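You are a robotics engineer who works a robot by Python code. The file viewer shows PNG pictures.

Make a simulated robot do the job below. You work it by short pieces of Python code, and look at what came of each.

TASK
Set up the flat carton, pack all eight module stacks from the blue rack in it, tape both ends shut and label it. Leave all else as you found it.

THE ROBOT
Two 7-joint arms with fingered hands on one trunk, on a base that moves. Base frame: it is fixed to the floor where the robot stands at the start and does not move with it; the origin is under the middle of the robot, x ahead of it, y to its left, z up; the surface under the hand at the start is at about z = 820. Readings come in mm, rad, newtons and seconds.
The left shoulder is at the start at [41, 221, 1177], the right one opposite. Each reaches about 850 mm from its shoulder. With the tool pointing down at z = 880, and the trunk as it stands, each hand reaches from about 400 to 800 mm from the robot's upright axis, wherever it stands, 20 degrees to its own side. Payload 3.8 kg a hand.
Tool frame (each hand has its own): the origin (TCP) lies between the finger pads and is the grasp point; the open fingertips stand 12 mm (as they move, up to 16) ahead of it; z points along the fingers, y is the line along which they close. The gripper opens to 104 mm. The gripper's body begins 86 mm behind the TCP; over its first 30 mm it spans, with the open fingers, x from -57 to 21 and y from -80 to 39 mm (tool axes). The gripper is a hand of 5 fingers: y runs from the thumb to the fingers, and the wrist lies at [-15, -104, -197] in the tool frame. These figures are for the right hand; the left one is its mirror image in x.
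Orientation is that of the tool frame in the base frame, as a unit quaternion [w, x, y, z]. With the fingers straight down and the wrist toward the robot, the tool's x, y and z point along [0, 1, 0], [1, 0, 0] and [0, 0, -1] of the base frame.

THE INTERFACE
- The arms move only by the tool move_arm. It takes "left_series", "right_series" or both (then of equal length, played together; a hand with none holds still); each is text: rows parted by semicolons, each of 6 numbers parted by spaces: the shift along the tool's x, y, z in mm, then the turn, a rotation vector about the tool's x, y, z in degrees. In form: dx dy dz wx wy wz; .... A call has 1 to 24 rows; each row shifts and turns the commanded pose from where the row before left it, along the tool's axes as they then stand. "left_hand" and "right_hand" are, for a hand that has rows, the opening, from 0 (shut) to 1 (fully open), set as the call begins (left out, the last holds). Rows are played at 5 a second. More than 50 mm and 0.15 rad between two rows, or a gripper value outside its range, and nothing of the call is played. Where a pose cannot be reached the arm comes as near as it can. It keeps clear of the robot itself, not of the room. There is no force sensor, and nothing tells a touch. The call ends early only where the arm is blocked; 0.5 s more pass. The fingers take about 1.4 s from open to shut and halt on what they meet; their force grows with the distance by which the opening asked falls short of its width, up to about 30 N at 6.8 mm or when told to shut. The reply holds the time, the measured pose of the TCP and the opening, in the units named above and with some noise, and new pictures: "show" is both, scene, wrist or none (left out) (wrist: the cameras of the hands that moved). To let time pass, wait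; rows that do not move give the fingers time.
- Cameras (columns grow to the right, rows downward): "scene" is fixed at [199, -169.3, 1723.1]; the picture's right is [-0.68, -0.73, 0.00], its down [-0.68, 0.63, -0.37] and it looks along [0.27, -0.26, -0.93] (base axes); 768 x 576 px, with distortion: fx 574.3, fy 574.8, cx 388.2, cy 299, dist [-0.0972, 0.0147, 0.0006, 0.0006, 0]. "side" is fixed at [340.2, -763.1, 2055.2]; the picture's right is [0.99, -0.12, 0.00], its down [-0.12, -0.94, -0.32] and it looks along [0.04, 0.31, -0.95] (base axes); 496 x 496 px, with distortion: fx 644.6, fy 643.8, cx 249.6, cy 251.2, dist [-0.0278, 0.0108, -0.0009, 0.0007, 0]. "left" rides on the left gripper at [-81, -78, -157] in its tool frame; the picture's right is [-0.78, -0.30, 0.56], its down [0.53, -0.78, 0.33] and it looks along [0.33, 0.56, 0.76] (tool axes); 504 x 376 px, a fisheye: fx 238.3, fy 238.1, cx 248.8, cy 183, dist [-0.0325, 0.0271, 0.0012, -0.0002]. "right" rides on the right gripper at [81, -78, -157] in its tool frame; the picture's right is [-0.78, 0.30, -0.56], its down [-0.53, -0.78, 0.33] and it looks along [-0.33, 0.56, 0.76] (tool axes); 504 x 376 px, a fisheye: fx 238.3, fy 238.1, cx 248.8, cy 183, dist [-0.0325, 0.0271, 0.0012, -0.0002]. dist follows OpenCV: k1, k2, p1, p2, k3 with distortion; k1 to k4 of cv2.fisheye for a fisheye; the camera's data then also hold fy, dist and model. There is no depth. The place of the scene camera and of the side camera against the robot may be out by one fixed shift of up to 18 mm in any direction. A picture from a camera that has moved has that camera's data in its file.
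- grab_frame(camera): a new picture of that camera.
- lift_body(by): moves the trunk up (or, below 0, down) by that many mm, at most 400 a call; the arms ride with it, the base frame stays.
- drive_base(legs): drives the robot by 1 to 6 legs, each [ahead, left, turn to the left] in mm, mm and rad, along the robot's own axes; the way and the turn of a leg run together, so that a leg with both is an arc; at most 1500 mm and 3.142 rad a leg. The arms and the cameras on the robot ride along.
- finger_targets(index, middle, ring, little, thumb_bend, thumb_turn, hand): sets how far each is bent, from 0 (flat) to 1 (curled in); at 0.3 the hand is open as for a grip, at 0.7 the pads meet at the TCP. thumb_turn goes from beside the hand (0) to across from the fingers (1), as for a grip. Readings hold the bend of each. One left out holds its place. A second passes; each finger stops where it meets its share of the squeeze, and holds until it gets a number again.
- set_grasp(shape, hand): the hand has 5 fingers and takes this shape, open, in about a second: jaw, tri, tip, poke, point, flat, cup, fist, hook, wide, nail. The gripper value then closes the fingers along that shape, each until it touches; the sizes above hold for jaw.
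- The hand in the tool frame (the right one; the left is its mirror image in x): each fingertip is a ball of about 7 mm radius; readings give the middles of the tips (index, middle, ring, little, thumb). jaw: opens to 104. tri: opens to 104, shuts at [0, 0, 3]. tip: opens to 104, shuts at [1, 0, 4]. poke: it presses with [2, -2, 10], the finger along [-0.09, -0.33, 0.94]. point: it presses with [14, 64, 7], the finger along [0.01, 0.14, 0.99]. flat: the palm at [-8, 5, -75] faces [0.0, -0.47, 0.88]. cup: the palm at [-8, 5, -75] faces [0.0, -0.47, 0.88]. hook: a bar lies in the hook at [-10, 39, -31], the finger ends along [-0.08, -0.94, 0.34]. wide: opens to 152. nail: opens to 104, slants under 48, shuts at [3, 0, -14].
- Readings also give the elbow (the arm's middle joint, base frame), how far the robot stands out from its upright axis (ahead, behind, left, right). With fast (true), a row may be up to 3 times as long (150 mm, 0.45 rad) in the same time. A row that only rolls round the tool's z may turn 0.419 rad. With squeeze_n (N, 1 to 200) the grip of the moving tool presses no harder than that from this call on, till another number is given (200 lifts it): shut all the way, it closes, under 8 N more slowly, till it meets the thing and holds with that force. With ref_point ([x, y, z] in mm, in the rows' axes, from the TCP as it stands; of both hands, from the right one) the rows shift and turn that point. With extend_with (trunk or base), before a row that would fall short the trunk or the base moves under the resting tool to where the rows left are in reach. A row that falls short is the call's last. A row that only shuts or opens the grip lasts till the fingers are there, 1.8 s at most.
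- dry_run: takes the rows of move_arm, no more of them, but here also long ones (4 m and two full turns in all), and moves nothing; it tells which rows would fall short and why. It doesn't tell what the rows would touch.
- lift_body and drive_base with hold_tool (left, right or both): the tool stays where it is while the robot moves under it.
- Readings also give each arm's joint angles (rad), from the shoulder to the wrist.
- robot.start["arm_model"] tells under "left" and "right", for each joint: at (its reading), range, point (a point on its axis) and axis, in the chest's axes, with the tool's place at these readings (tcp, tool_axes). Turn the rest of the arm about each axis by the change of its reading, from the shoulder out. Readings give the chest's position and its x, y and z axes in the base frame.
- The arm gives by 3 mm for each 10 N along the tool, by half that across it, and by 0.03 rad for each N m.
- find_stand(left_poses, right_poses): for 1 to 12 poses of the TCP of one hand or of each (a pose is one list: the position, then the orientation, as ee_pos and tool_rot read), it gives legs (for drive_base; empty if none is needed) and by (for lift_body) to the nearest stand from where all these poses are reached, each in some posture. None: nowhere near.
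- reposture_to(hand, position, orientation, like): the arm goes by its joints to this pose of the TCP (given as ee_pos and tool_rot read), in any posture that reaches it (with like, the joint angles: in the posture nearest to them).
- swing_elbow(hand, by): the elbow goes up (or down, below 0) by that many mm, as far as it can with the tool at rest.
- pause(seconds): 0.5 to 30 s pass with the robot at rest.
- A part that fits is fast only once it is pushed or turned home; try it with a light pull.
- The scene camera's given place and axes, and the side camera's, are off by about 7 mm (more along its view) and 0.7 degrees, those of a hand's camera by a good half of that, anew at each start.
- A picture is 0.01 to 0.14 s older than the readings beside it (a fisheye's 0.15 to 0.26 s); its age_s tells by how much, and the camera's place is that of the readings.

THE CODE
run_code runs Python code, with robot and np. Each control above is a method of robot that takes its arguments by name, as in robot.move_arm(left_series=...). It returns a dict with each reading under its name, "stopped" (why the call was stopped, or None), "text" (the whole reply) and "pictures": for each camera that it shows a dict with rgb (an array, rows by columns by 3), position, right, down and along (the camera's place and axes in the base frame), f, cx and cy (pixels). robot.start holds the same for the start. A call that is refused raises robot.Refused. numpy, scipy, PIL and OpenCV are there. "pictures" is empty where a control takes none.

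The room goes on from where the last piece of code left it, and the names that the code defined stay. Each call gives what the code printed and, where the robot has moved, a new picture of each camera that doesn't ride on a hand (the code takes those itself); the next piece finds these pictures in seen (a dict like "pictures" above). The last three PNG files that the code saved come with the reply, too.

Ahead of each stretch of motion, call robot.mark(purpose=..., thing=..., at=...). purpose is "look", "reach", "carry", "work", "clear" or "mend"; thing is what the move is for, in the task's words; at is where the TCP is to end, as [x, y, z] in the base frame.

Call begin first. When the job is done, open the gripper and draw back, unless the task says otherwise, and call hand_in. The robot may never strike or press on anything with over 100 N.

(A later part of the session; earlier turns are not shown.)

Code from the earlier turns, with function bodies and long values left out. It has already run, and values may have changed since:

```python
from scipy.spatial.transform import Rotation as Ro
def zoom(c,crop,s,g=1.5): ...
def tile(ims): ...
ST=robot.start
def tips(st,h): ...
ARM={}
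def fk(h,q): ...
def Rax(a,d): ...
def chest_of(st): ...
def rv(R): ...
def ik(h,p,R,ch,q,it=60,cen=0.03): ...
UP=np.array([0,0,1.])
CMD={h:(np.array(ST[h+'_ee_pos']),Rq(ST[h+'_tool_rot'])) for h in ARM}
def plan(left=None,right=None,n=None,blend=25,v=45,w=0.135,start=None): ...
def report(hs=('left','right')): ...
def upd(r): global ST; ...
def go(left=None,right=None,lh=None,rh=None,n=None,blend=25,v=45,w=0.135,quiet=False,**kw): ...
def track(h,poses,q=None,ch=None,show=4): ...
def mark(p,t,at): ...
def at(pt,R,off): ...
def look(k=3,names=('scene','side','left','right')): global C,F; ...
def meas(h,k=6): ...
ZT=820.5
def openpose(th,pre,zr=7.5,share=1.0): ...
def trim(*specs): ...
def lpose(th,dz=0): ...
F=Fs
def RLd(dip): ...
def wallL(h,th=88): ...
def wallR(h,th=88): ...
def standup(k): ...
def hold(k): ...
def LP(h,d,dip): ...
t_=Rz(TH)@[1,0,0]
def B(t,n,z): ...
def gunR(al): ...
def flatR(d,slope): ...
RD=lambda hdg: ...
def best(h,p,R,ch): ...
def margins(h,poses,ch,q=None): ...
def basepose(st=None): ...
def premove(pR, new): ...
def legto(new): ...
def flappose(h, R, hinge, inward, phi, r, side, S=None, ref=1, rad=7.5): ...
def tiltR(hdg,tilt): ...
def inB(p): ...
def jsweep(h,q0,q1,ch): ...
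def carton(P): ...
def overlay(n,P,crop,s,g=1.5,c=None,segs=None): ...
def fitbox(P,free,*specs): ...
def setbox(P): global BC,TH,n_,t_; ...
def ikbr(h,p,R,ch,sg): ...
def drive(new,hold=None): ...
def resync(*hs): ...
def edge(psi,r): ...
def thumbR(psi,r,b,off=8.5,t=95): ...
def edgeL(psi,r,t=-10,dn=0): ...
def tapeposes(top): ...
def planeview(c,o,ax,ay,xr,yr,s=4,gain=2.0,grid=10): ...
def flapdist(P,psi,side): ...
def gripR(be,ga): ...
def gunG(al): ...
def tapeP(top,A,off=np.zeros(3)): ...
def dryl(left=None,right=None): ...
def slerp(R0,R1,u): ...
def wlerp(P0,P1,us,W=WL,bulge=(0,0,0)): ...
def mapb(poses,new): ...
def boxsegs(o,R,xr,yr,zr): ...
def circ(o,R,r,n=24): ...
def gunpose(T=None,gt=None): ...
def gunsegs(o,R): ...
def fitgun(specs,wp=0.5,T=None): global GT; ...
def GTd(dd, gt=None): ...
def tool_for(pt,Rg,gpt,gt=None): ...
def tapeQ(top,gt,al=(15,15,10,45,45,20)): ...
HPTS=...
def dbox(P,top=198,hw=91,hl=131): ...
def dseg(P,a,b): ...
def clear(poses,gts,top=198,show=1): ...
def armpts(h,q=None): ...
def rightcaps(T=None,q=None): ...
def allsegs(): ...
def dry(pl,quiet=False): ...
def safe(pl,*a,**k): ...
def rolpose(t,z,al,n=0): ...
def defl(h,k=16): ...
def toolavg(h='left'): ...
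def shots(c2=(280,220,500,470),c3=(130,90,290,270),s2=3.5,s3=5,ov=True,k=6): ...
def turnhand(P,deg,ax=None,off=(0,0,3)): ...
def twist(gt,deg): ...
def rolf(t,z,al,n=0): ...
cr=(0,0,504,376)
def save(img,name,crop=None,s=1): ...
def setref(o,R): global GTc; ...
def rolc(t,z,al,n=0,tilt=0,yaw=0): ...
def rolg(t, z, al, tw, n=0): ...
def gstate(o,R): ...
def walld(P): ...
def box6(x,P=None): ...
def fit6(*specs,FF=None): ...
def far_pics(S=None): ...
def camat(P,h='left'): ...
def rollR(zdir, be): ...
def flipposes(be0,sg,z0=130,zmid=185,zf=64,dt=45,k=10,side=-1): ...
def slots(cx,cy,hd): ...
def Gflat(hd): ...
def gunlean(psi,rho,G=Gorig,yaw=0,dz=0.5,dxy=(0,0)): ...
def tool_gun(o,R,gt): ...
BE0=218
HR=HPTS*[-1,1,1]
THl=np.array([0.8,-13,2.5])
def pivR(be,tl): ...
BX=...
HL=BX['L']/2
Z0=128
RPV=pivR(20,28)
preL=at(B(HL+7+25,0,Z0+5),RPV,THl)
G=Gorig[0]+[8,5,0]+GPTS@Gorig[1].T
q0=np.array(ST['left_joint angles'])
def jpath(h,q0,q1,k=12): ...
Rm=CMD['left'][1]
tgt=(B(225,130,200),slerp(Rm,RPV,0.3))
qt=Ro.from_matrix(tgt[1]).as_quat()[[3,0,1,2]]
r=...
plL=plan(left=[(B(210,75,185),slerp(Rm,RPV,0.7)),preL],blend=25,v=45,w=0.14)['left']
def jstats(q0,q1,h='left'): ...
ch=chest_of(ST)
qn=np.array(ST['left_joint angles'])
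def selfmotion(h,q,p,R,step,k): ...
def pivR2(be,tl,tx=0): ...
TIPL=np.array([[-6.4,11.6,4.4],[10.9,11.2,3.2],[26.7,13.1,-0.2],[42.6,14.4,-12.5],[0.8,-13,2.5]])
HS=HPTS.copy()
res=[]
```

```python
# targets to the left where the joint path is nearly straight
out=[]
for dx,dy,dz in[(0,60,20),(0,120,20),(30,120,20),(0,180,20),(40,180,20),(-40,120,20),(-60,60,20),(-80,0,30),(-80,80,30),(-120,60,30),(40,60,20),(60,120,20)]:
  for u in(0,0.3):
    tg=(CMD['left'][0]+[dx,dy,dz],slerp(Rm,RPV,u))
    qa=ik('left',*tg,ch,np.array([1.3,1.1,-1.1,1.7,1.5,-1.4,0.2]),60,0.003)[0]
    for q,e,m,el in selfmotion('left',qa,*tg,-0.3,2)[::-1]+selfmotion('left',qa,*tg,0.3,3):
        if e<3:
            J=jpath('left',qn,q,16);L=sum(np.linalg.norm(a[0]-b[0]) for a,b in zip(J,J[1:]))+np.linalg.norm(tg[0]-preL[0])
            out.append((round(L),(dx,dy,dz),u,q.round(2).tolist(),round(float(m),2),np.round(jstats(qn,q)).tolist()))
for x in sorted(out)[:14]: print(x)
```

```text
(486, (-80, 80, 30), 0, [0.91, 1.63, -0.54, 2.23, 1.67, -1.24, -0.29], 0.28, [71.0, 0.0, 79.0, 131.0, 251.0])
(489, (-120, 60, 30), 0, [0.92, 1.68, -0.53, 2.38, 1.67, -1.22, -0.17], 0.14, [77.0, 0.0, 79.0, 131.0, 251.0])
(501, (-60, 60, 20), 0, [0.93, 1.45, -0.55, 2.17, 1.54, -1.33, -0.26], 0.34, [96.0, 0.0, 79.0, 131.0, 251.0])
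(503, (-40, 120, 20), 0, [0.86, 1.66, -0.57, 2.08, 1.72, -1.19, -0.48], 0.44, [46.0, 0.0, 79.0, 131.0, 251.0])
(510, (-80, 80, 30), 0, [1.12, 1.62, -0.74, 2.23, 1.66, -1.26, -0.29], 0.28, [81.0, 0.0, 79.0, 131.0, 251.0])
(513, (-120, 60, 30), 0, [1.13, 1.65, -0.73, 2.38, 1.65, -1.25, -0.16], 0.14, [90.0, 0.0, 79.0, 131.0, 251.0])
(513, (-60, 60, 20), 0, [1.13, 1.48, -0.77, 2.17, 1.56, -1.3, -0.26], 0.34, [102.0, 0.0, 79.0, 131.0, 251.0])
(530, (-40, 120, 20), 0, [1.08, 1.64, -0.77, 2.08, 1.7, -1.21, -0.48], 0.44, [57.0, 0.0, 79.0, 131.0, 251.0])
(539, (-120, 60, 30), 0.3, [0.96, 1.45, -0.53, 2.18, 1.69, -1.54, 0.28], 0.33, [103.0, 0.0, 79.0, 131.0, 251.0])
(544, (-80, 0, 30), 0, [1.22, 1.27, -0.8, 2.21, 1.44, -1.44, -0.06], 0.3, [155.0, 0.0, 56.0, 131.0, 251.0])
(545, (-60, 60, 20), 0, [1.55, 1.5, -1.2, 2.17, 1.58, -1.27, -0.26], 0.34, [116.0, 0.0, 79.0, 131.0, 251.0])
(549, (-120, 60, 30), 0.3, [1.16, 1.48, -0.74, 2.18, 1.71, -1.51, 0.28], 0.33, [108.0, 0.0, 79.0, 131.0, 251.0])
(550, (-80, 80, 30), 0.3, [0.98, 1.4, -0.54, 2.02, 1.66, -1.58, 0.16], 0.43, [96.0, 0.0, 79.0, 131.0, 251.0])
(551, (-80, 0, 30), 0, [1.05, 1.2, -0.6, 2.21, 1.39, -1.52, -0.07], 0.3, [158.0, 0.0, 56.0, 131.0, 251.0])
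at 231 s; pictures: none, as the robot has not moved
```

```python
tgt=(CMD['left'][0]+[-40,120,20],Rm);qt=Ro.from_matrix(tgt[1]).as_quat()[[3,0,1,2]]
mark('mend','left arm posture, on the way to the carton',tgt[0])
r=upd(robot.reposture_to(hand='left',position=[float(x) for x in tgt[0]],orientation=[float(x) for x in qt],like=[0.95,1.65,-0.66,2.08,1.71,-1.2,-0.48]))
print(r['stopped'],r['left_joint angles'],r['left_elbow']);CMD['left']=tgt;report()
plL=plan(left=[(B(215,95,190),slerp(Rm,RPV,0.6)),preL],blend=40,v=45,w=0.14)['left'];print(len(plL),dry({'left':plL}));track('left',plL,show=3)
print([(round(dbox(P[0]+HPTS@P[1].T)),round(np.linalg.norm((P[0]+HPTS@P[1].T)[:,None]-G[None],axis=2).min())) for P in plL])
look(8);CR1,FR1=C,F
save(zoom(C['left'],cr,3,1.8),'b.png')
```

```text
None [0.956, 1.649, -0.651, 2.079, 1.705, -1.201, -0.469] [205.1, 354.0, 1199.0]
left tcp [ 501.9   85.  1039.5] err [-0.7 -1.9 -1. ] rot [-0.1  0.   0.2] w 46.2 q [0.96, 1.65, -0.65, 2.08, 1.7, -1.2, -0.47]
right tcp [ 264.7 -334.3  952.3] err [ 2.2 -0.8  0.8] rot [ 0.1 -0.3  0.2] w 41.2 q [0.46, 1.19, -1.51, 2.16, 1.24, 1.32, 0.03]
dry n=15: every row is in reach
15 True
   2 [1.09, 1.29, -0.69, 1.9, 1.52, -1.51, -0.09] e 0 m 0.50 [ 276.  310. 1141.]
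   5 [1.34, 1.08, -0.97, 1.66, 1.54, -1.59, 0.27] e 0 m 0.42 [ 323.  260. 1140.]
   8 [1.48, 0.91, -1.18, 1.4, 1.66, -1.56, 0.58] e 0 m 0.44 [ 352.  216. 1150.]
   11 [1.46, 0.77, -1.25, 1.22, 1.77, -1.5, 0.88] e 0 m 0.51 [ 366.  179. 1136.]
   14 [1.37, 0.66, -1.21, 1.09, 1.81, -1.44, 1.12] e 0 m 0.56 [ 370.  150. 1112.]
left worst margin 0.42 err 0 step 0.15
[(141, 161), (128, 155), (118, 145), (107, 135), (96, 126), (88, 118), (80, 112), (66, 109), (57, 100), (51, 88), (45, 82), (40, 83), (35, 81), (31, 79), (29, 81)]
at 235 s; pictures: scene, side, b.png
```

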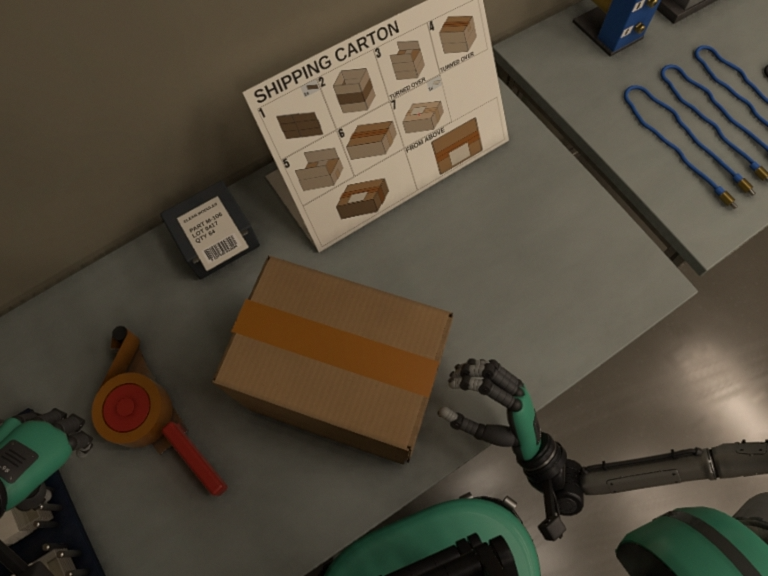

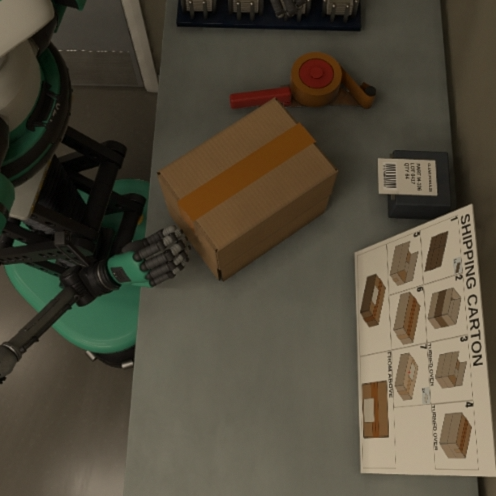

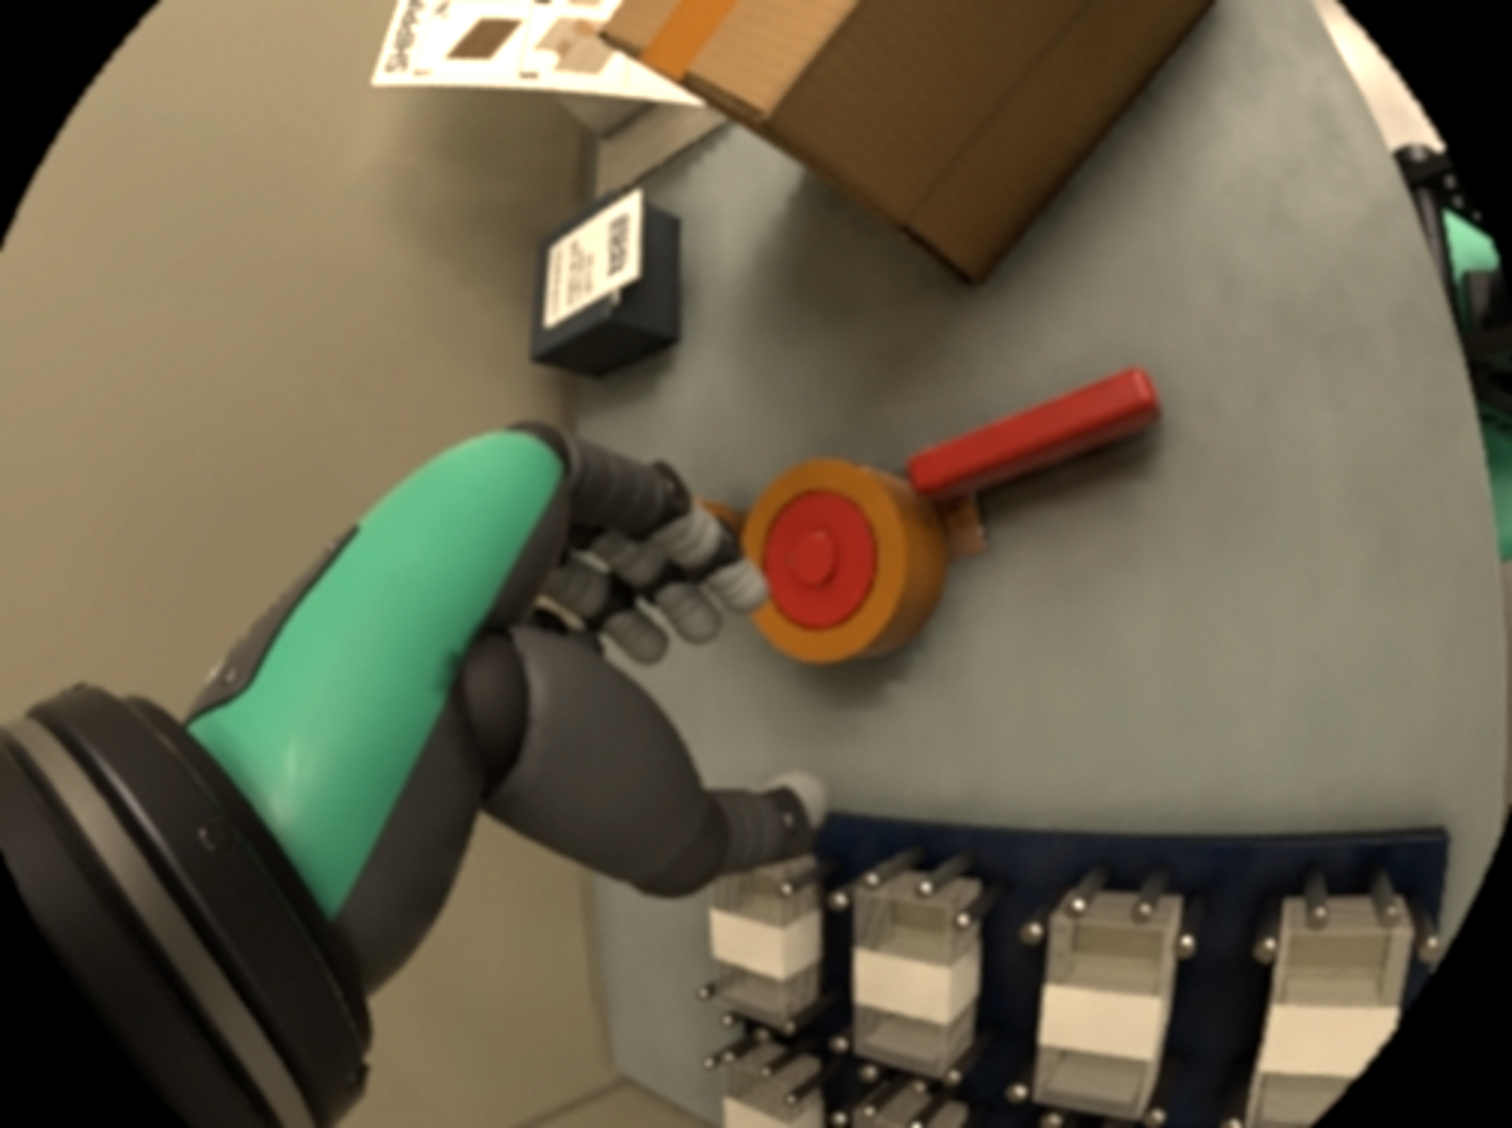

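```python
mark('reach','carton, far end wall',preL[0])
safe({'left':plL},lh=0.1)
go(left=[CMD['left']],quiet=True)
for h in ARM:
    p_,R_,_=meas(h,16);print(h,(p_-CMD[h][0]).round(1),np.degrees(rv(R_@CMD[h][1].T)).round(2));CMD[h]=(p_,R_)
look(6)
print('L tips',[inB(x).round(1).tolist() for x in tips(ST,'left')]);print('R tips',[inB(x).round(1).tolist() for x in tips(ST,'right')])
X,E=carton(BX);S2=[(X[a],X[b]) for a,b in E]
save(tile([overlay('left',None,cr,1.9,2.2,segs=S2),overlay('right',None,cr,1.9,1.8,segs=S2)]),'a.png')
```

```text
left tcp [ 559.2 -176.8  943.3] err [-0.9 -0.3 -0.8] rot [-0.  -0.1  0.3] w 10.0 q [1.15, 0.54, -0.75, 1.09, 1.46, -1.64, 1.14]
left [-0.5 -1.1 -1.8] [ 0.1  0.  -0.1]
right [ 0.   1.  -1.3] [ 0.2 -0.2  0.2]
L tips [[172.1, -13.7, 112.0], [171.9, 2.8, 106.5], [176.2, 18.4, 101.4], [186.8, 34.2, 99.1], [161.2, -0.2, 131.5]]
R tips [[-159.3, -14.5, 156.3], [-159.3, -28.0, 146.1], [-161.4, -41.1, 137.7], [-174.8, -53.8, 129.9], [-160.1, 16.1, 109.2]]
at 239 s; pictures: scene, side, a.png
```

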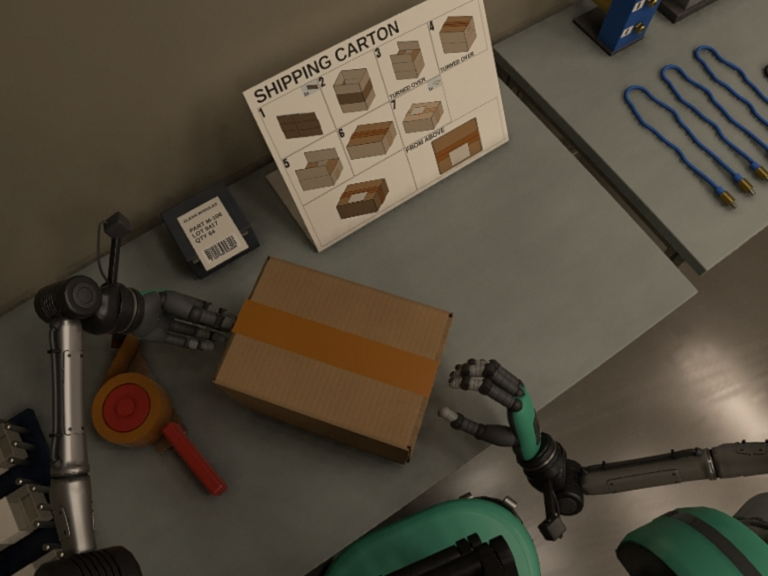

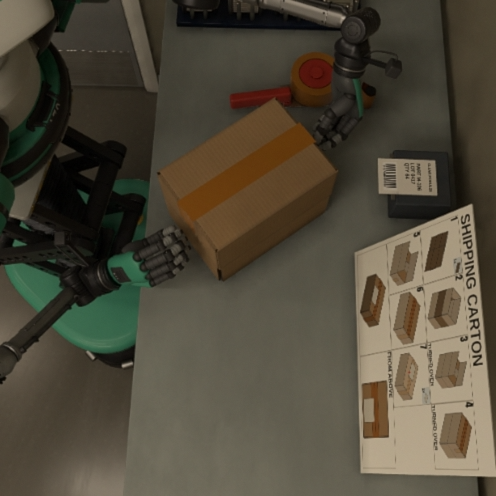

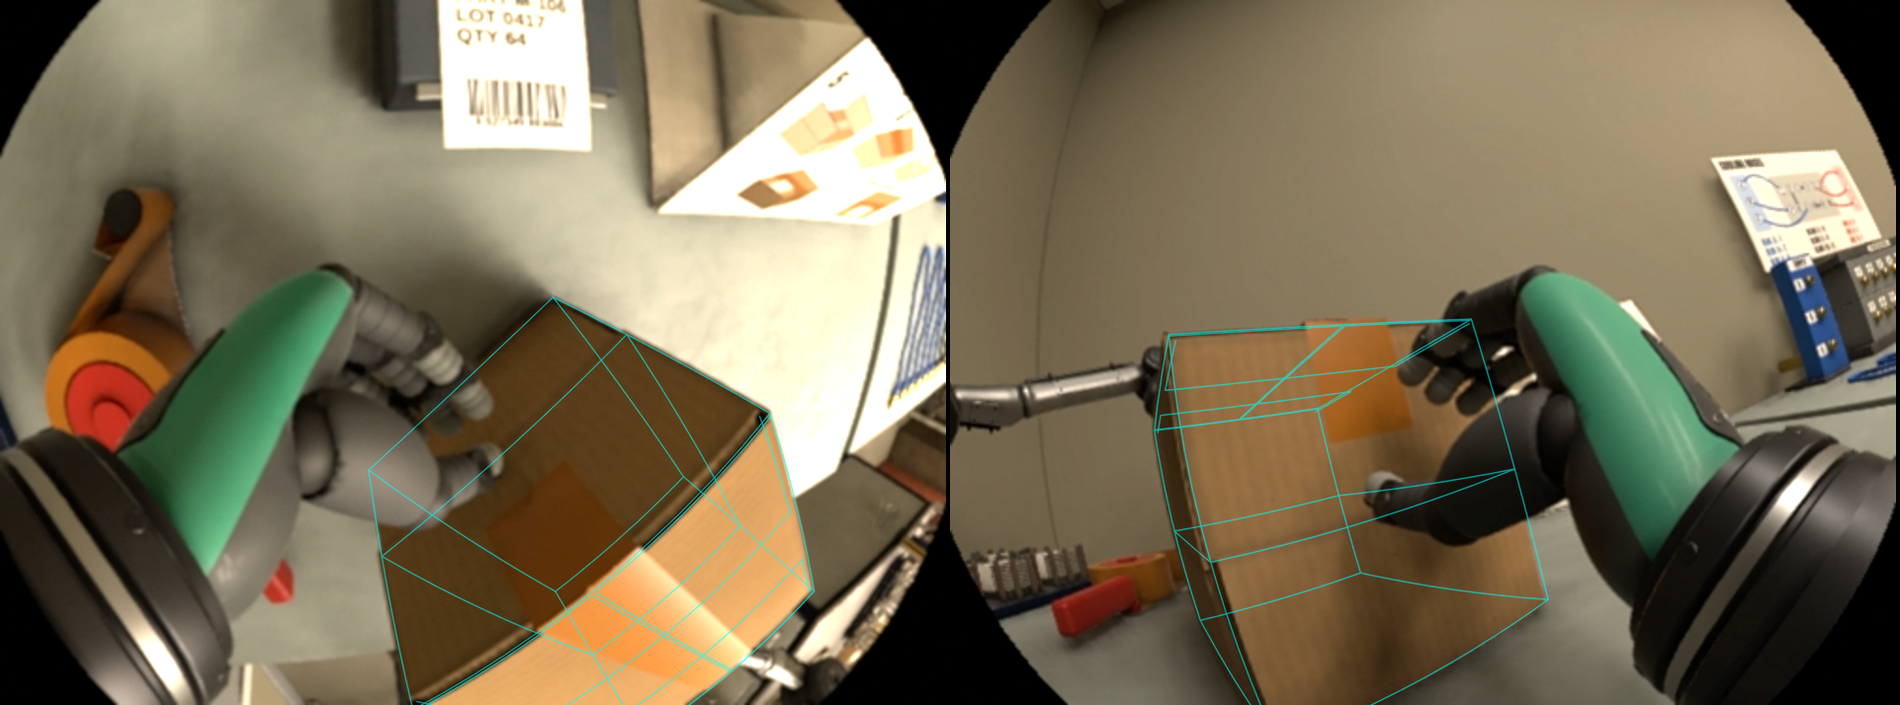

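```python
AR=np.array([-4,4,3.6]);ZA=130;SQ=3.0
def flipP(phi,z,dt,sq=SQ): return at(B(dt+HL+7-sq,0,z),RPV,THl),at(B(dt-HL-7+sq,0,z),rollR(t_,BE0-phi),AR)
def lowest(phi):
    a=np.radians(phi);return max(-(zz*np.cos(a)-nn*np.sin(a)) for nn in(-92,92) for zz in(-ZA,194-ZA))
DT=45
us=np.linspace(0,1,23)[1:];ph=180*(0.85*us+0.15*(3*us**2-2*us**3));ph=180*us
FL=[flipP(f,np.interp(f,[0,20,50,100,150,180],[150,176,176,138,124,76]),np.interp(f,[0,50,160,180],[0,0,DT,DT])) for f in ph]
FL+=[flipP(180,67,DT),flipP(180,63.5,DT)]
print([round(inB(x[1][0]+x[1][1]@AR)[2]-lowest(f)) for x,f in zip(FL,list(ph)+[180,180])])
HRS=HS*[-1,1,1]
print('right hand z',[round((x[1][0]+HR@x[1][1].T)[:,2].min()-ZT) for x in FL],'left',round((FL[-1][0][0]+HS@RPV.T)[:,2].min()-ZT))
A0=flipP(0,ZA,0,-3);A1=flipP(0,ZA,0)
print(dry({'left':[A1[0]]+[x[0] for x in FL[:-1]],'right':[A1[1]]+[x[1] for x in FL[:-1]]}))
track('right',[A1[1]]+[x[1] for x in FL],show=6);track('left',[A1[0]]+[x[0] for x in FL],show=12)
```

```text
[19, 21, 20, 17, 18, 21, 23, 27, 33, 42, 54, 39, 30, 24, 20, 18, 18, 21, 19, 15, 13, 12, 3, -1]
right hand z [61, 67, 68, 67, 69, 72, 65, 52, 42, 34, 28, 25, 27, 32, 39, 49, 59, 72, 73, 57, 42, 28, 19, 15] left 10
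dry n=24: every row is in reach
True
   5 [0.38, 1.21, -1.2, 2.12, 0.84, 1.13, -0.21] e 0 m 0.39 [-110. -594. 1058.]
   11 [0.48, 1.21, -1.09, 1.99, 0.28, 0.99, -0.4] e 0 m 0.53 [ -98. -599. 1064.]
   17 [0.63, 1.28, -1.08, 2.1, -0.31, 0.67, -0.5] e 0 m 0.41 [ -92. -609. 1091.]
   23 [0.78, 1.27, -1.3, 2.21, -1.25, 0.32, -0.23] e 0 m 0.30 [ -82. -611. 1093.]
   24 [0.76, 1.26, -1.28, 2.21, -1.25, 0.32, -0.24] e 0 m 0.31 [ -82. -610. 1091.]
right worst margin 0.28 err 0 step 0.28
   11 [1.35, 0.68, -1.16, 1.16, 1.78, -1.46, 1.18] e 0 m 0.54 [ 369.  154. 1110.]
   23 [1.25, 0.57, -1.12, 0.9, 1.71, -1.42, 0.97] e 0 m 0.59 [ 366.  126. 1081.]
   24 [1.24, 0.56, -1.11, 0.89, 1.7, -1.42, 0.97] e 0 m 0.59 [ 365.  124. 1079.]
left worst margin 0.42 err 0 step 0.13
at 239 s; pictures: scene, side
```

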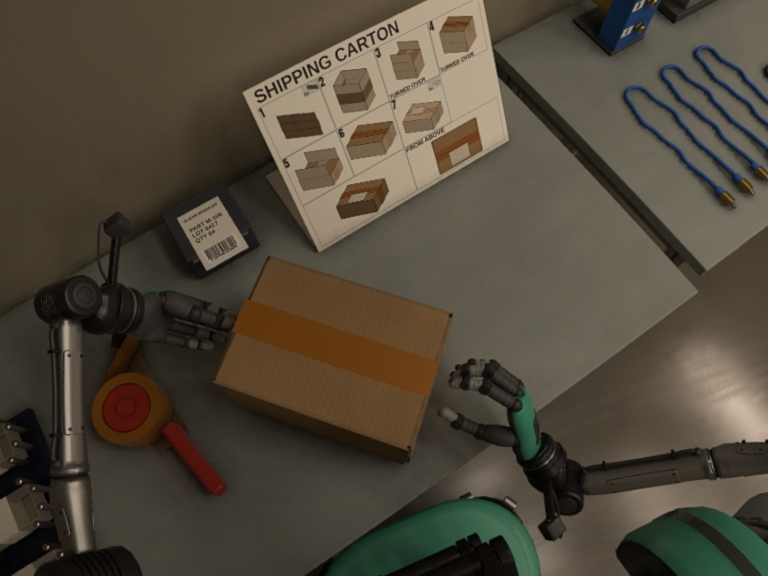

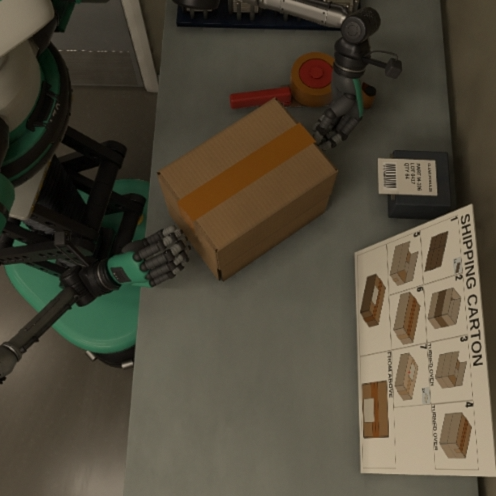

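```python
import inspect
print(BX)
print('A0',A0[0][0],A0[1][0]); print('A1',A1[0][0],A1[1][0])
for h in ('left','right'): print(h,CMD[h][0],meas(h)[0])
for x in FL: print(np.round(x[0][0],1),np.round(x[1][0],1))
```

```text
{'x': np.float64(407.0628746360059), 'y': np.float64(-254.84805343659045), 'h': np.float64(28.5423539648289), 'sk': 0, 'zb': np.float64(92.12717949487177), 'n': 90, 'f': 90, 'l': 90, 'r': 90, 'W': np.float64(183.6706220685613), 'L': np.float64(263.0875830800954)}
A0 [ 540.7 -187.   941.1] [ 276.9 -319.3  949.8]
A1 [ 535.5 -189.9  941.1] [ 282.1 -316.4  949.8]
left [ 559.5 -177.6  942.3] [ 559.5 -177.6  942.3]
right [ 262.5 -332.5  950.2] [ 262.5 -332.5  950.2]
[ 535.5 -189.9  971.7] [ 282.2 -316.5  979.7]
[ 535.5 -189.9  982.4] [ 282.3 -316.8  989.5]
[ 535.5 -189.9  987.1] [ 282.5 -317.1  993.5]
[ 535.5 -189.9  987.1] [ 282.8 -317.5  992.9]
[ 535.5 -189.9  987.1] [ 283.  -318.   992.3]
[ 535.5 -189.9  987.1] [ 283.3 -318.6  991.8]
[ 538.1 -188.4  981.6] [ 286.3 -317.8  985.9]
[ 541.  -186.8  975.3] [ 289.6 -316.8  979.4]
[ 544.  -185.2  969.1] [ 292.9 -315.9  973. ]
[ 546.9 -183.7  962.9] [ 296.2 -315.   966.7]
[ 549.9 -182.1  956.7] [ 299.5 -314.1  960.5]
[ 552.8 -180.5  950.5] [ 302.9 -313.2  954.4]
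[ 555.7 -178.9  947.3] [ 306.2 -312.3  951.5]
[ 558.7 -177.3  945. ] [ 309.4 -311.3  949.6]
[ 561.6 -175.7  942.7] [ 312.7 -310.3  947.8]
[ 564.6 -174.1  940.4] [ 315.9 -309.2  946.1]
[ 567.5 -172.5  938.1] [ 319.1 -308.   944.4]
[ 570.4 -170.9  935.9] [ 322.2 -306.8  942.8]
[ 573.4 -169.3  926.4] [ 325.3 -305.5  934.1]
[ 575.  -168.4  913.3] [ 327.  -304.7  921.8]
[ 575.  -168.4  900.2] [ 327.1 -304.8  909.5]
[ 575.  -168.4  887.1] [ 327.  -304.8  897.2]
[ 575.  -168.4  878.1] [ 327.  -304.8  888.2]
[ 575.  -168.4  874.6] [ 327.  -304.8  884.7]
at 239 s; pictures: none, as the robot has not moved
```

```python
look(2)
save(overlay('scene',BX,np.array([0,0,768,576]),2,1.3),'a.png') if False else None
```

```text
at 239 s; pictures: none, as the robot has not moved
```

```python
save(overlay('scene',BX,np.array([0,0,768,576]),2,1.3),'a.png')
save(overlay('side',BX,np.array([0,0,496,496]),2.5,1.3),'b.png')
save(tile([zoom(F['left'],np.array([0,0,504,376]),1.8,1.3),zoom(F['right'],np.array([0,0,504,376]),1.8,1.3)]),'c.png')
```

```text
at 239 s; pictures: a.png, b.png, c.png
```

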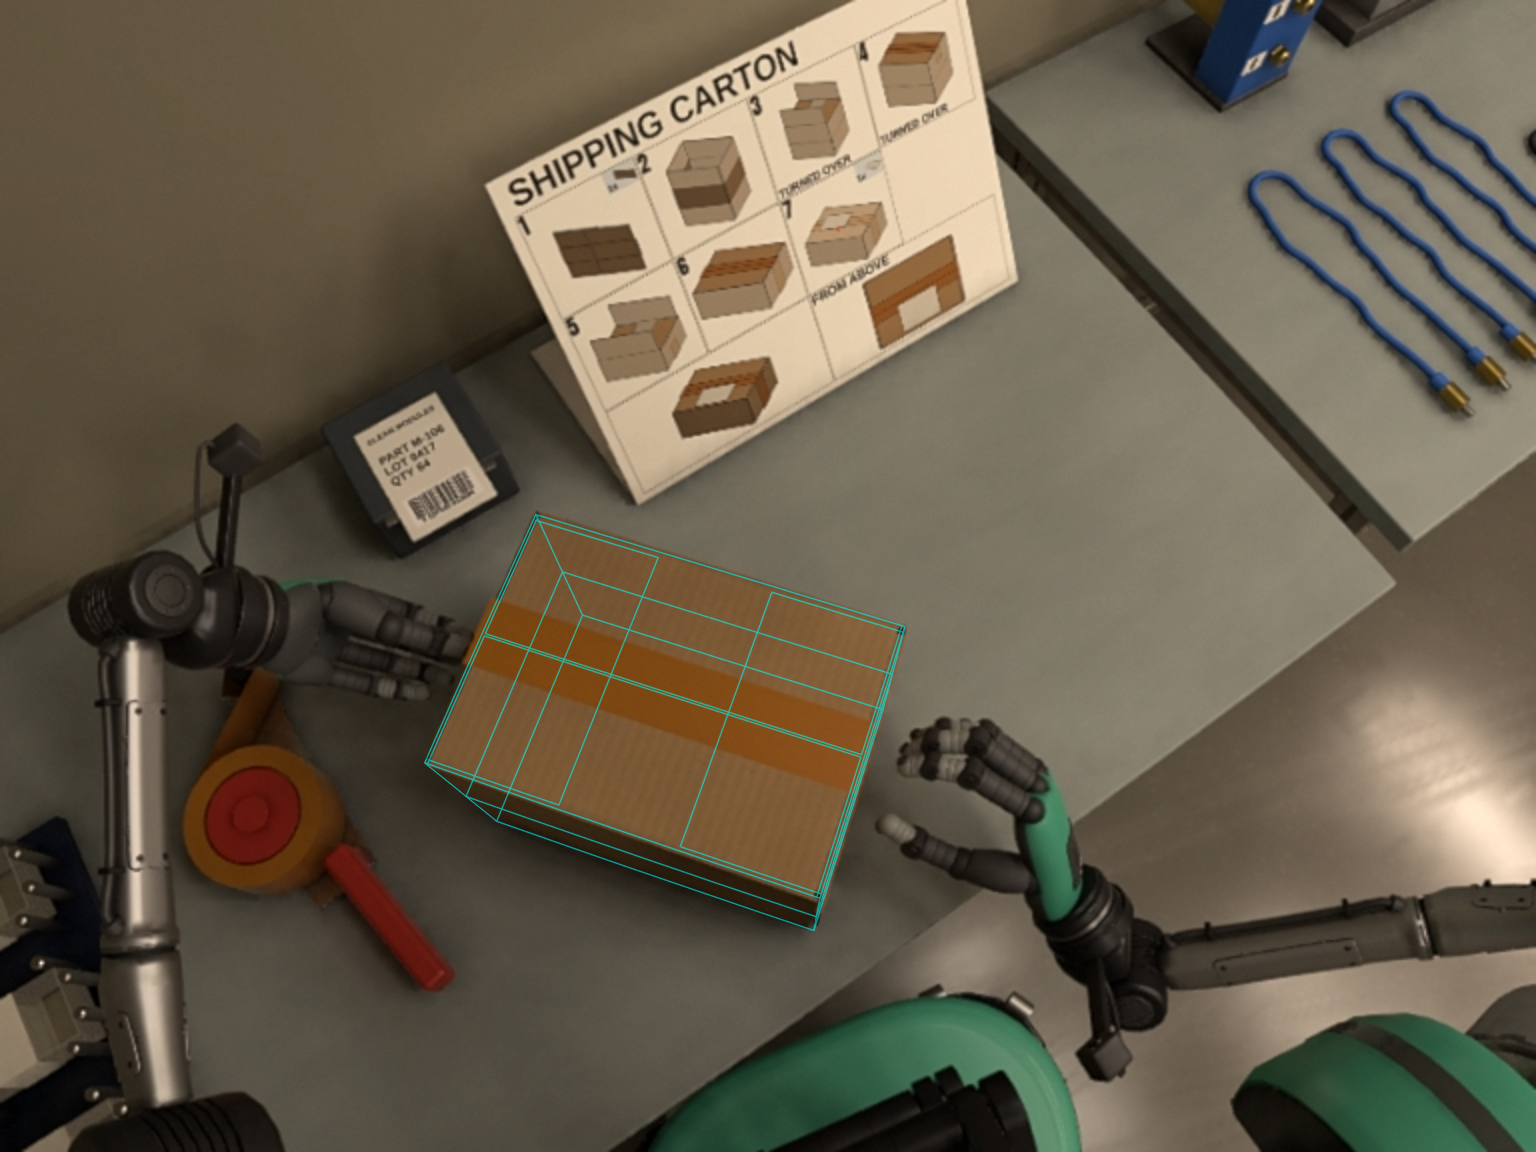

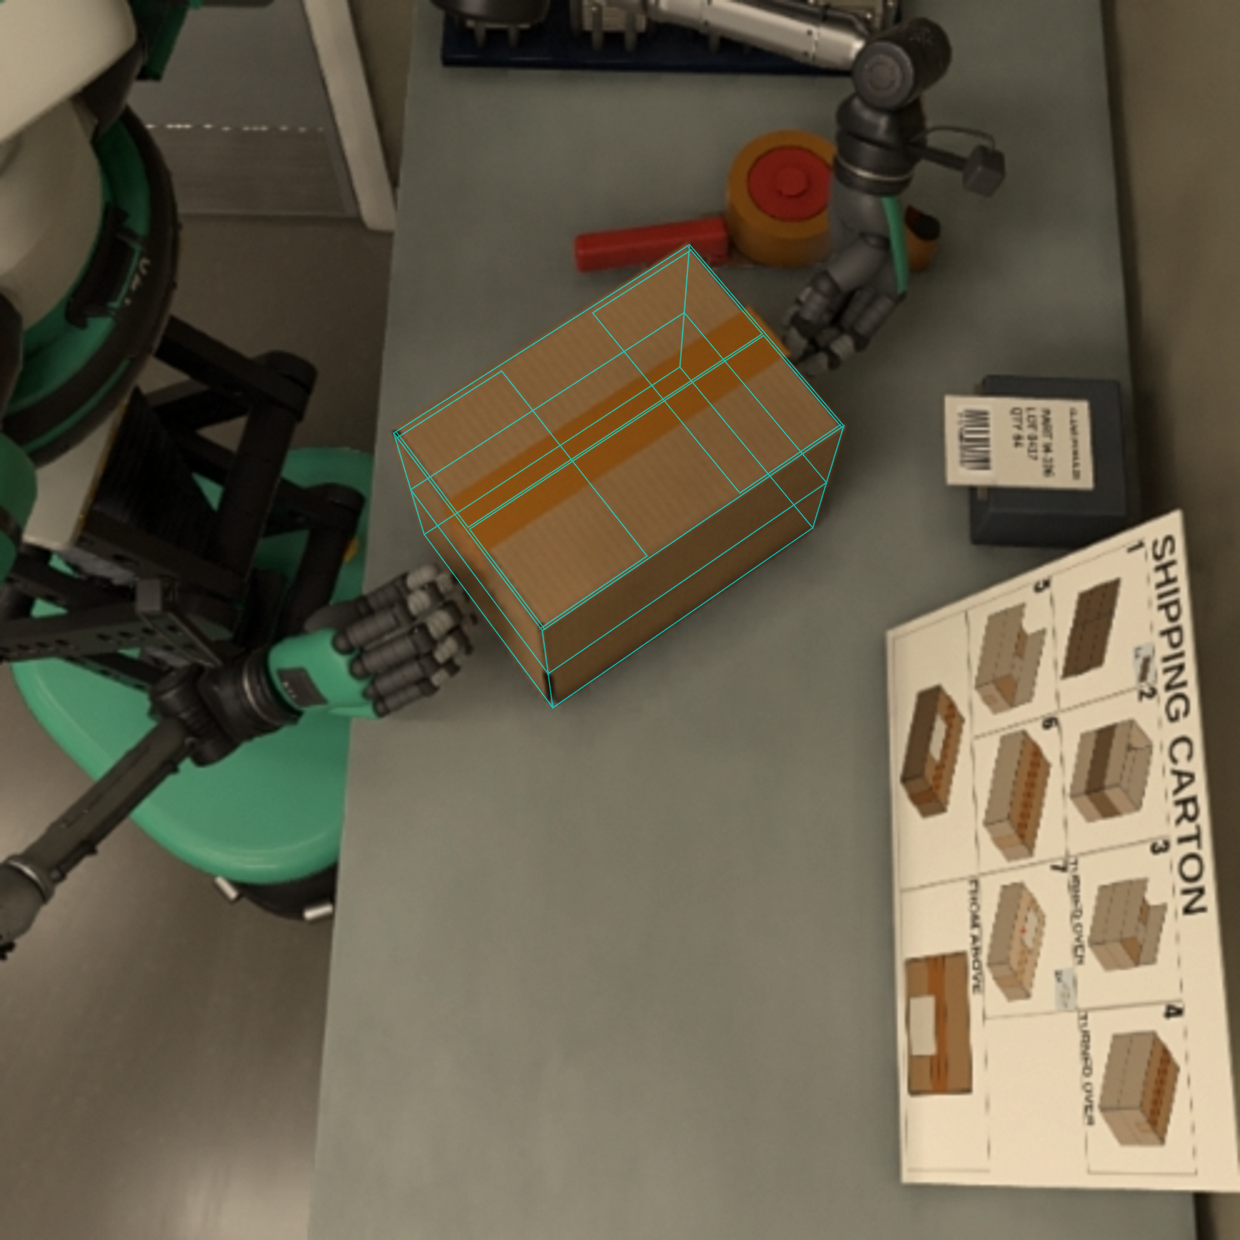

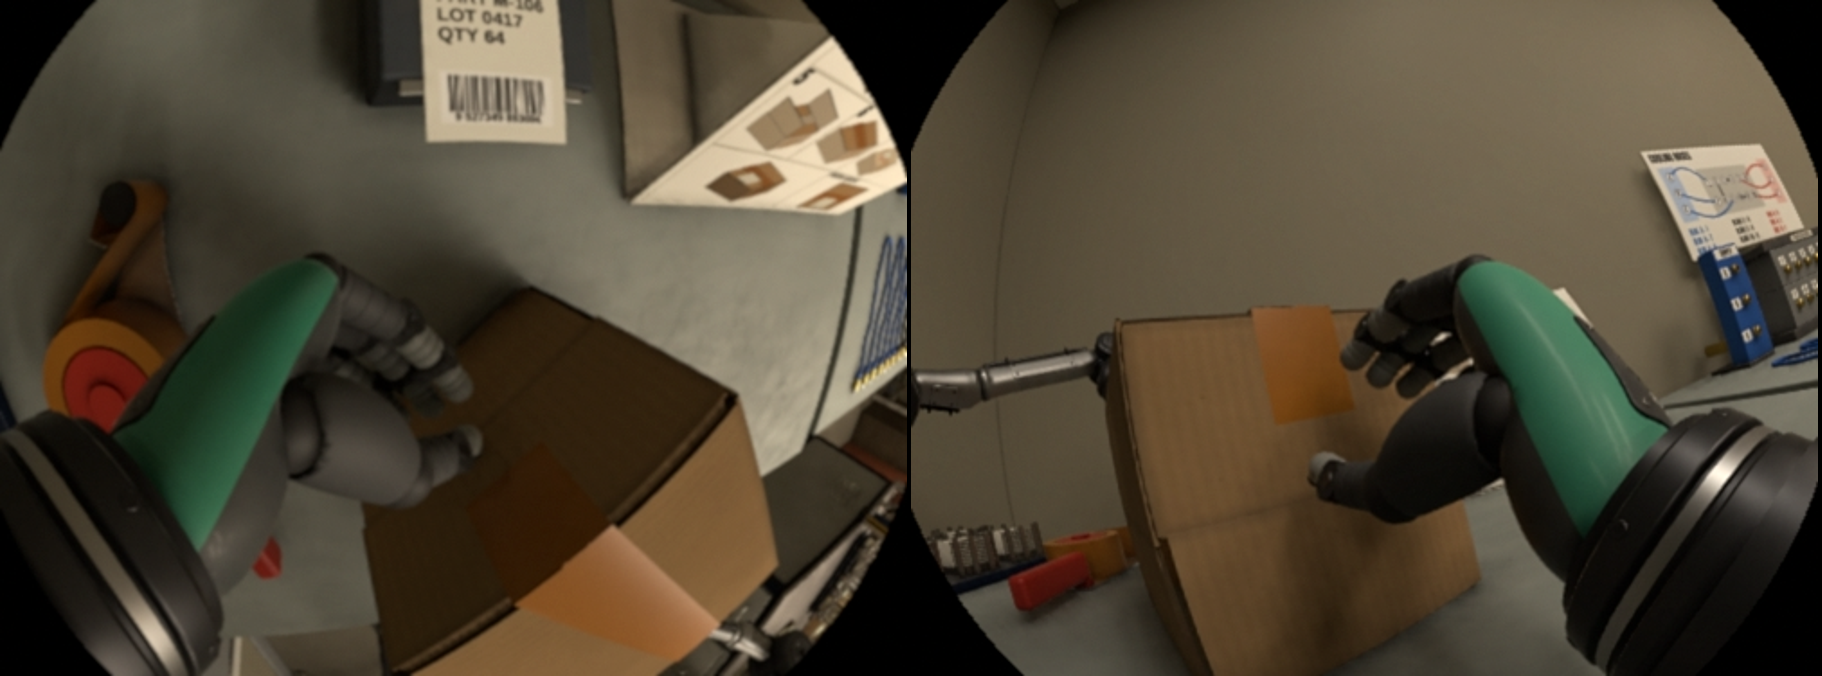

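```python
mark('reach','carton',A1[1][0])
pl={'left':[A0[0],A1[0]],'right':[A0[1],A1[1]]}
r=safe(pl)
for h in ('left','right'): defl(h)
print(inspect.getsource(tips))
for h in ('left','right'): print(h,[np.round(inB(x),1).tolist() for x in tips(h)])
look(2)
save(tile([overlay('scene',BX,np.array([100,220,560,520]),2,1.3),overlay('side',BX,np.array([120,70,400,320]),2.5,1.3)]),'a.png')
save(tile([zoom(F['left'],np.array([0,0,504,376]),1.8,1.3),zoom(F['right'],np.array([0,0,504,376]),1.8,1.3)]),'c.png')
```

```text
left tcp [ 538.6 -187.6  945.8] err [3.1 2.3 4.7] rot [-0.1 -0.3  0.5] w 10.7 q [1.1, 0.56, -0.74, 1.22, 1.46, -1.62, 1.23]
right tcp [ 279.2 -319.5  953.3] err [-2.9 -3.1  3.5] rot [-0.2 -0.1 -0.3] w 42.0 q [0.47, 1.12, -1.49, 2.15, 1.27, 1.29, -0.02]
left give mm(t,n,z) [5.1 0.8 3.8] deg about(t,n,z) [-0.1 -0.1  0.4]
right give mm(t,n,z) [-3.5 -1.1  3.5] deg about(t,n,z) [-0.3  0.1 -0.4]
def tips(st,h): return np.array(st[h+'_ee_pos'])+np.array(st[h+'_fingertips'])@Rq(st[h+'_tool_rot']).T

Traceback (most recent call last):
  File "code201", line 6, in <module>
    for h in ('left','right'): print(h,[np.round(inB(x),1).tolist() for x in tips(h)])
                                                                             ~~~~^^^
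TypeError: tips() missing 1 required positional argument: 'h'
at 240 s; pictures: scene, side
```

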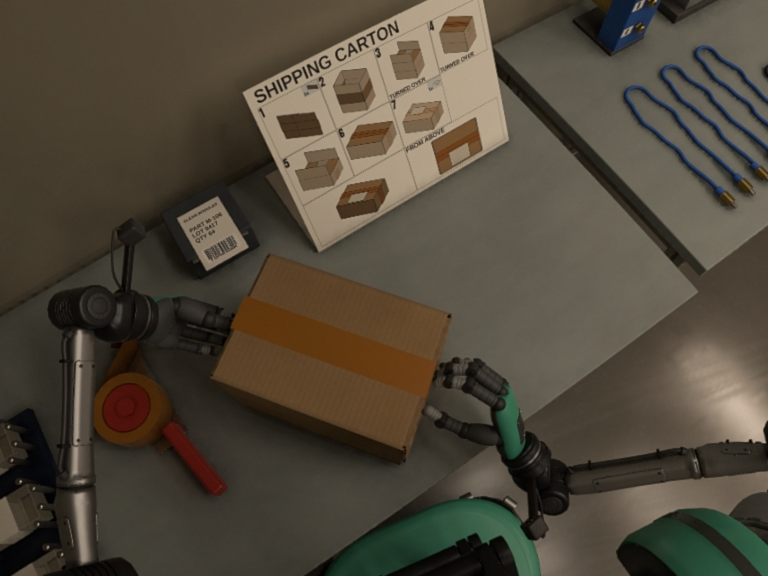

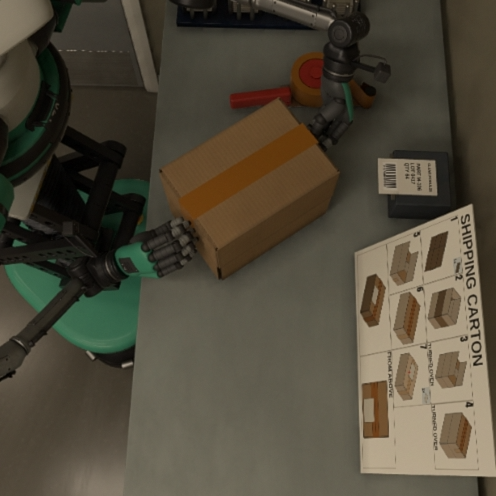

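```python
for h in ('left','right'): print(h,[np.round(inB(x),1).tolist() for x in tips(ST,h)])
print({k:v for k,v in ST.items() if 'chest' in k})
look(2)
save(tile([overlay('scene',BX,np.array([100,220,560,520]),2,1.3),overlay('side',BX,np.array([120,70,400,320]),2.5,1.3)]),'a.png')
save(tile([zoom(F['left'],np.array([150,100,400,330]),3.5,1.8),zoom(F['right'],np.array([100,130,350,360]),3.5,1.5)]),'c.png')
```

```text
left [[150.0, -13.9, 115.8], [149.6, 2.6, 110.2], [153.8, 18.3, 104.9], [164.3, 34.1, 102.6], [144.3, -3.6, 130.2]]
right [[-139.7, -8.2, 157.6], [-140.0, -21.6, 147.1], [-142.1, -34.8, 139.0], [-155.7, -47.4, 131.4], [-140.3, 22.3, 110.4]]
{'chest position': [-23.3, -109.1, 1181.4], 'chest axes': [[0.9327, -0.344, -0.1085], [0.346, 0.9382, 0.0002], [0.1017, -0.0377, 0.9941]]}
at 240 s; pictures: a.png, c.png
```

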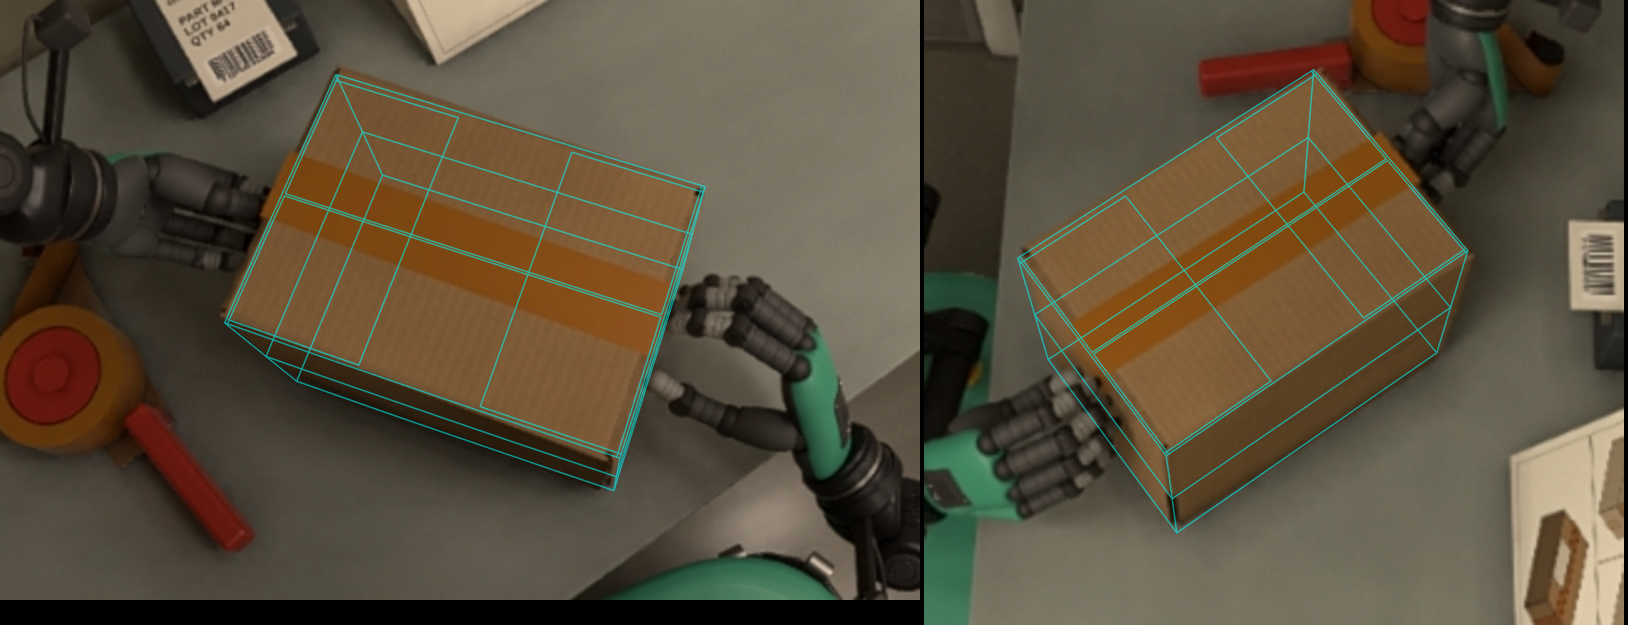

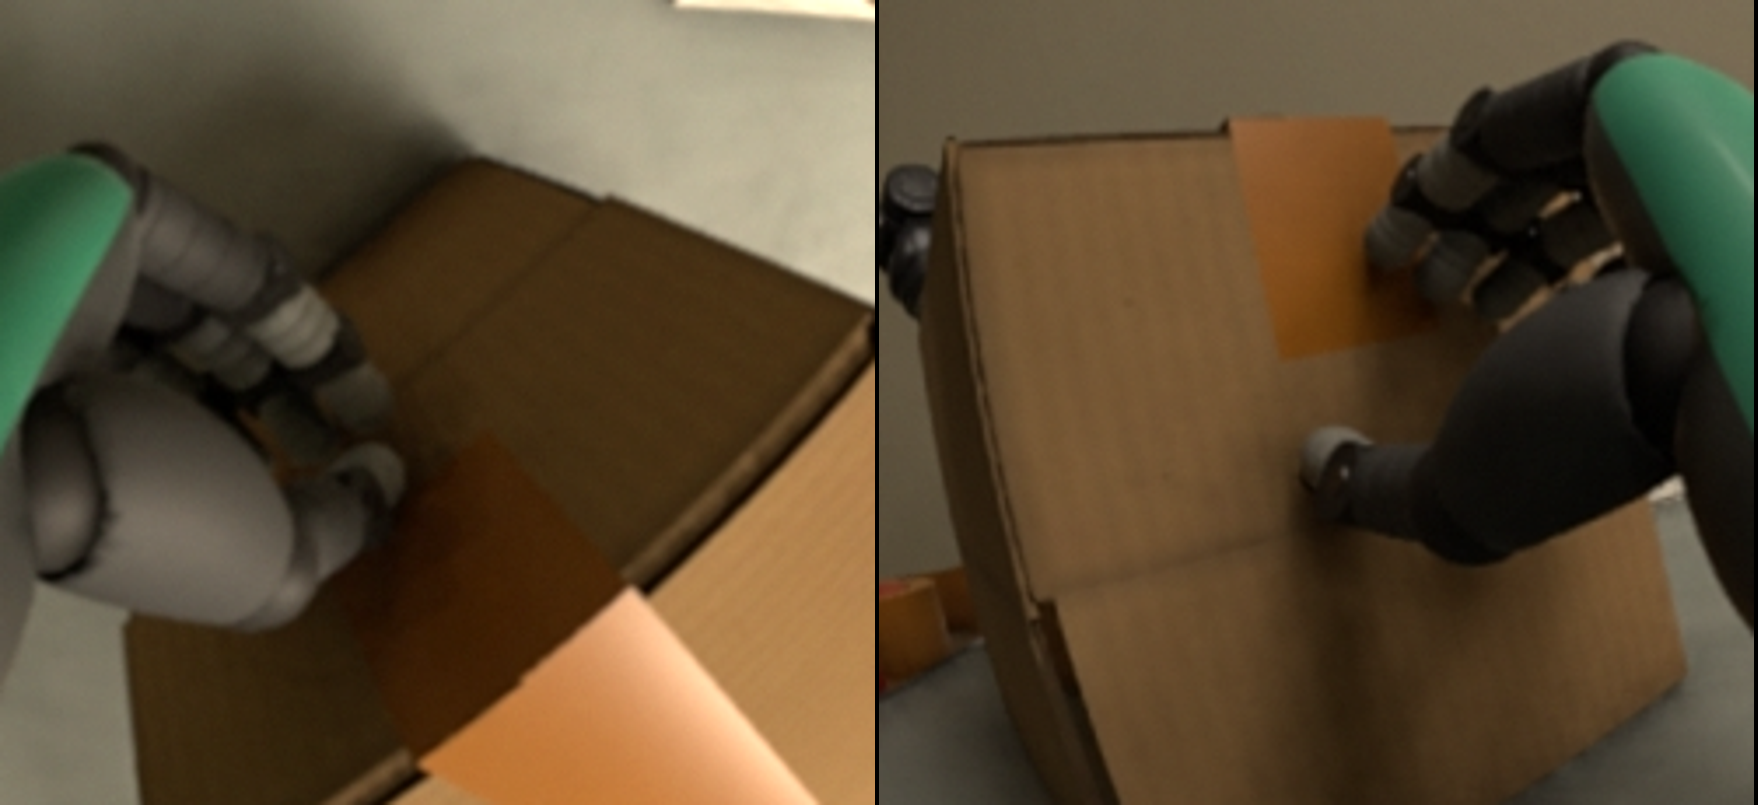

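```python
FL2=[]
for i,(l,r_) in enumerate(FL):
    f=np.clip((i-17)/6,0,1)
    FL2.append(((l[0]-UP*1.0*f,l[1]),(r_[0]-UP*6.0*f,r_[1])))
mark('work','carton',FL2[-1][1][0])
r=safe({'left':[x[0] for x in FL2],'right':[x[1] for x in FL2]})
for h in ('left','right'): defl(h)
for h in ('left','right'): print(h,[np.round(inB(x),1).tolist() for x in tips(ST,h)])
print({k:v for k,v in ST.items() if 'chest' in k})
look(2)
save(tile([zoom(F['scene'],np.array([100,200,560,520]),2,1.3),zoom(F['side'],np.array([120,50,400,320]),2.5,1.3)]),'a.png')
save(tile([zoom(F['left'],np.array([0,0,504,376]),1.8,1.5),zoom(F['right'],np.array([0,0,504,376]),1.8,1.5)]),'c.png')
```

```text
left tcp [ 580.2 -162.7  876.4] err [5.2 5.7 2.8] rot [ 0.1 -0.1  0.4] w 10.5 q [1.13, 0.48, -0.77, 0.87, 1.42, -1.55, 0.96]
right tcp [ 324.8 -310.2  879. ] err [-2.2 -5.4  0.3] rot [-0.1 -0.1 -0.3] w 42.1 q [1.1, 1.29, -1.66, 2.2, -0.99, 0.24, -0.46]
left give mm(t,n,z) [ 6.4  2.1 -0.4] deg about(t,n,z) [ 0.1 -0.3  0.2]
right give mm(t,n,z) [-5.4 -3.   1.5] deg about(t,n,z) [-0.1  0.  -0.2]
left [[198.4, -11.8, 46.3], [198.1, 4.7, 40.8], [202.3, 20.4, 35.6], [212.8, 36.2, 33.4], [187.7, 1.8, 63.9]]
right [[-95.0, 3.3, 33.7], [-95.0, 16.5, 42.7], [-97.2, 29.8, 52.3], [-110.7, 42.5, 60.0], [-95.7, -25.9, 83.9]]
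{'chest position': [-20.8, -108.5, 1180.6], 'chest axes': [[0.9325, -0.3439, -0.1104], [0.346, 0.9382, -0.0002], [0.1037, -0.0381, 0.9939]]}
at 245 s; pictures: scene, side, a.png, c.png
```

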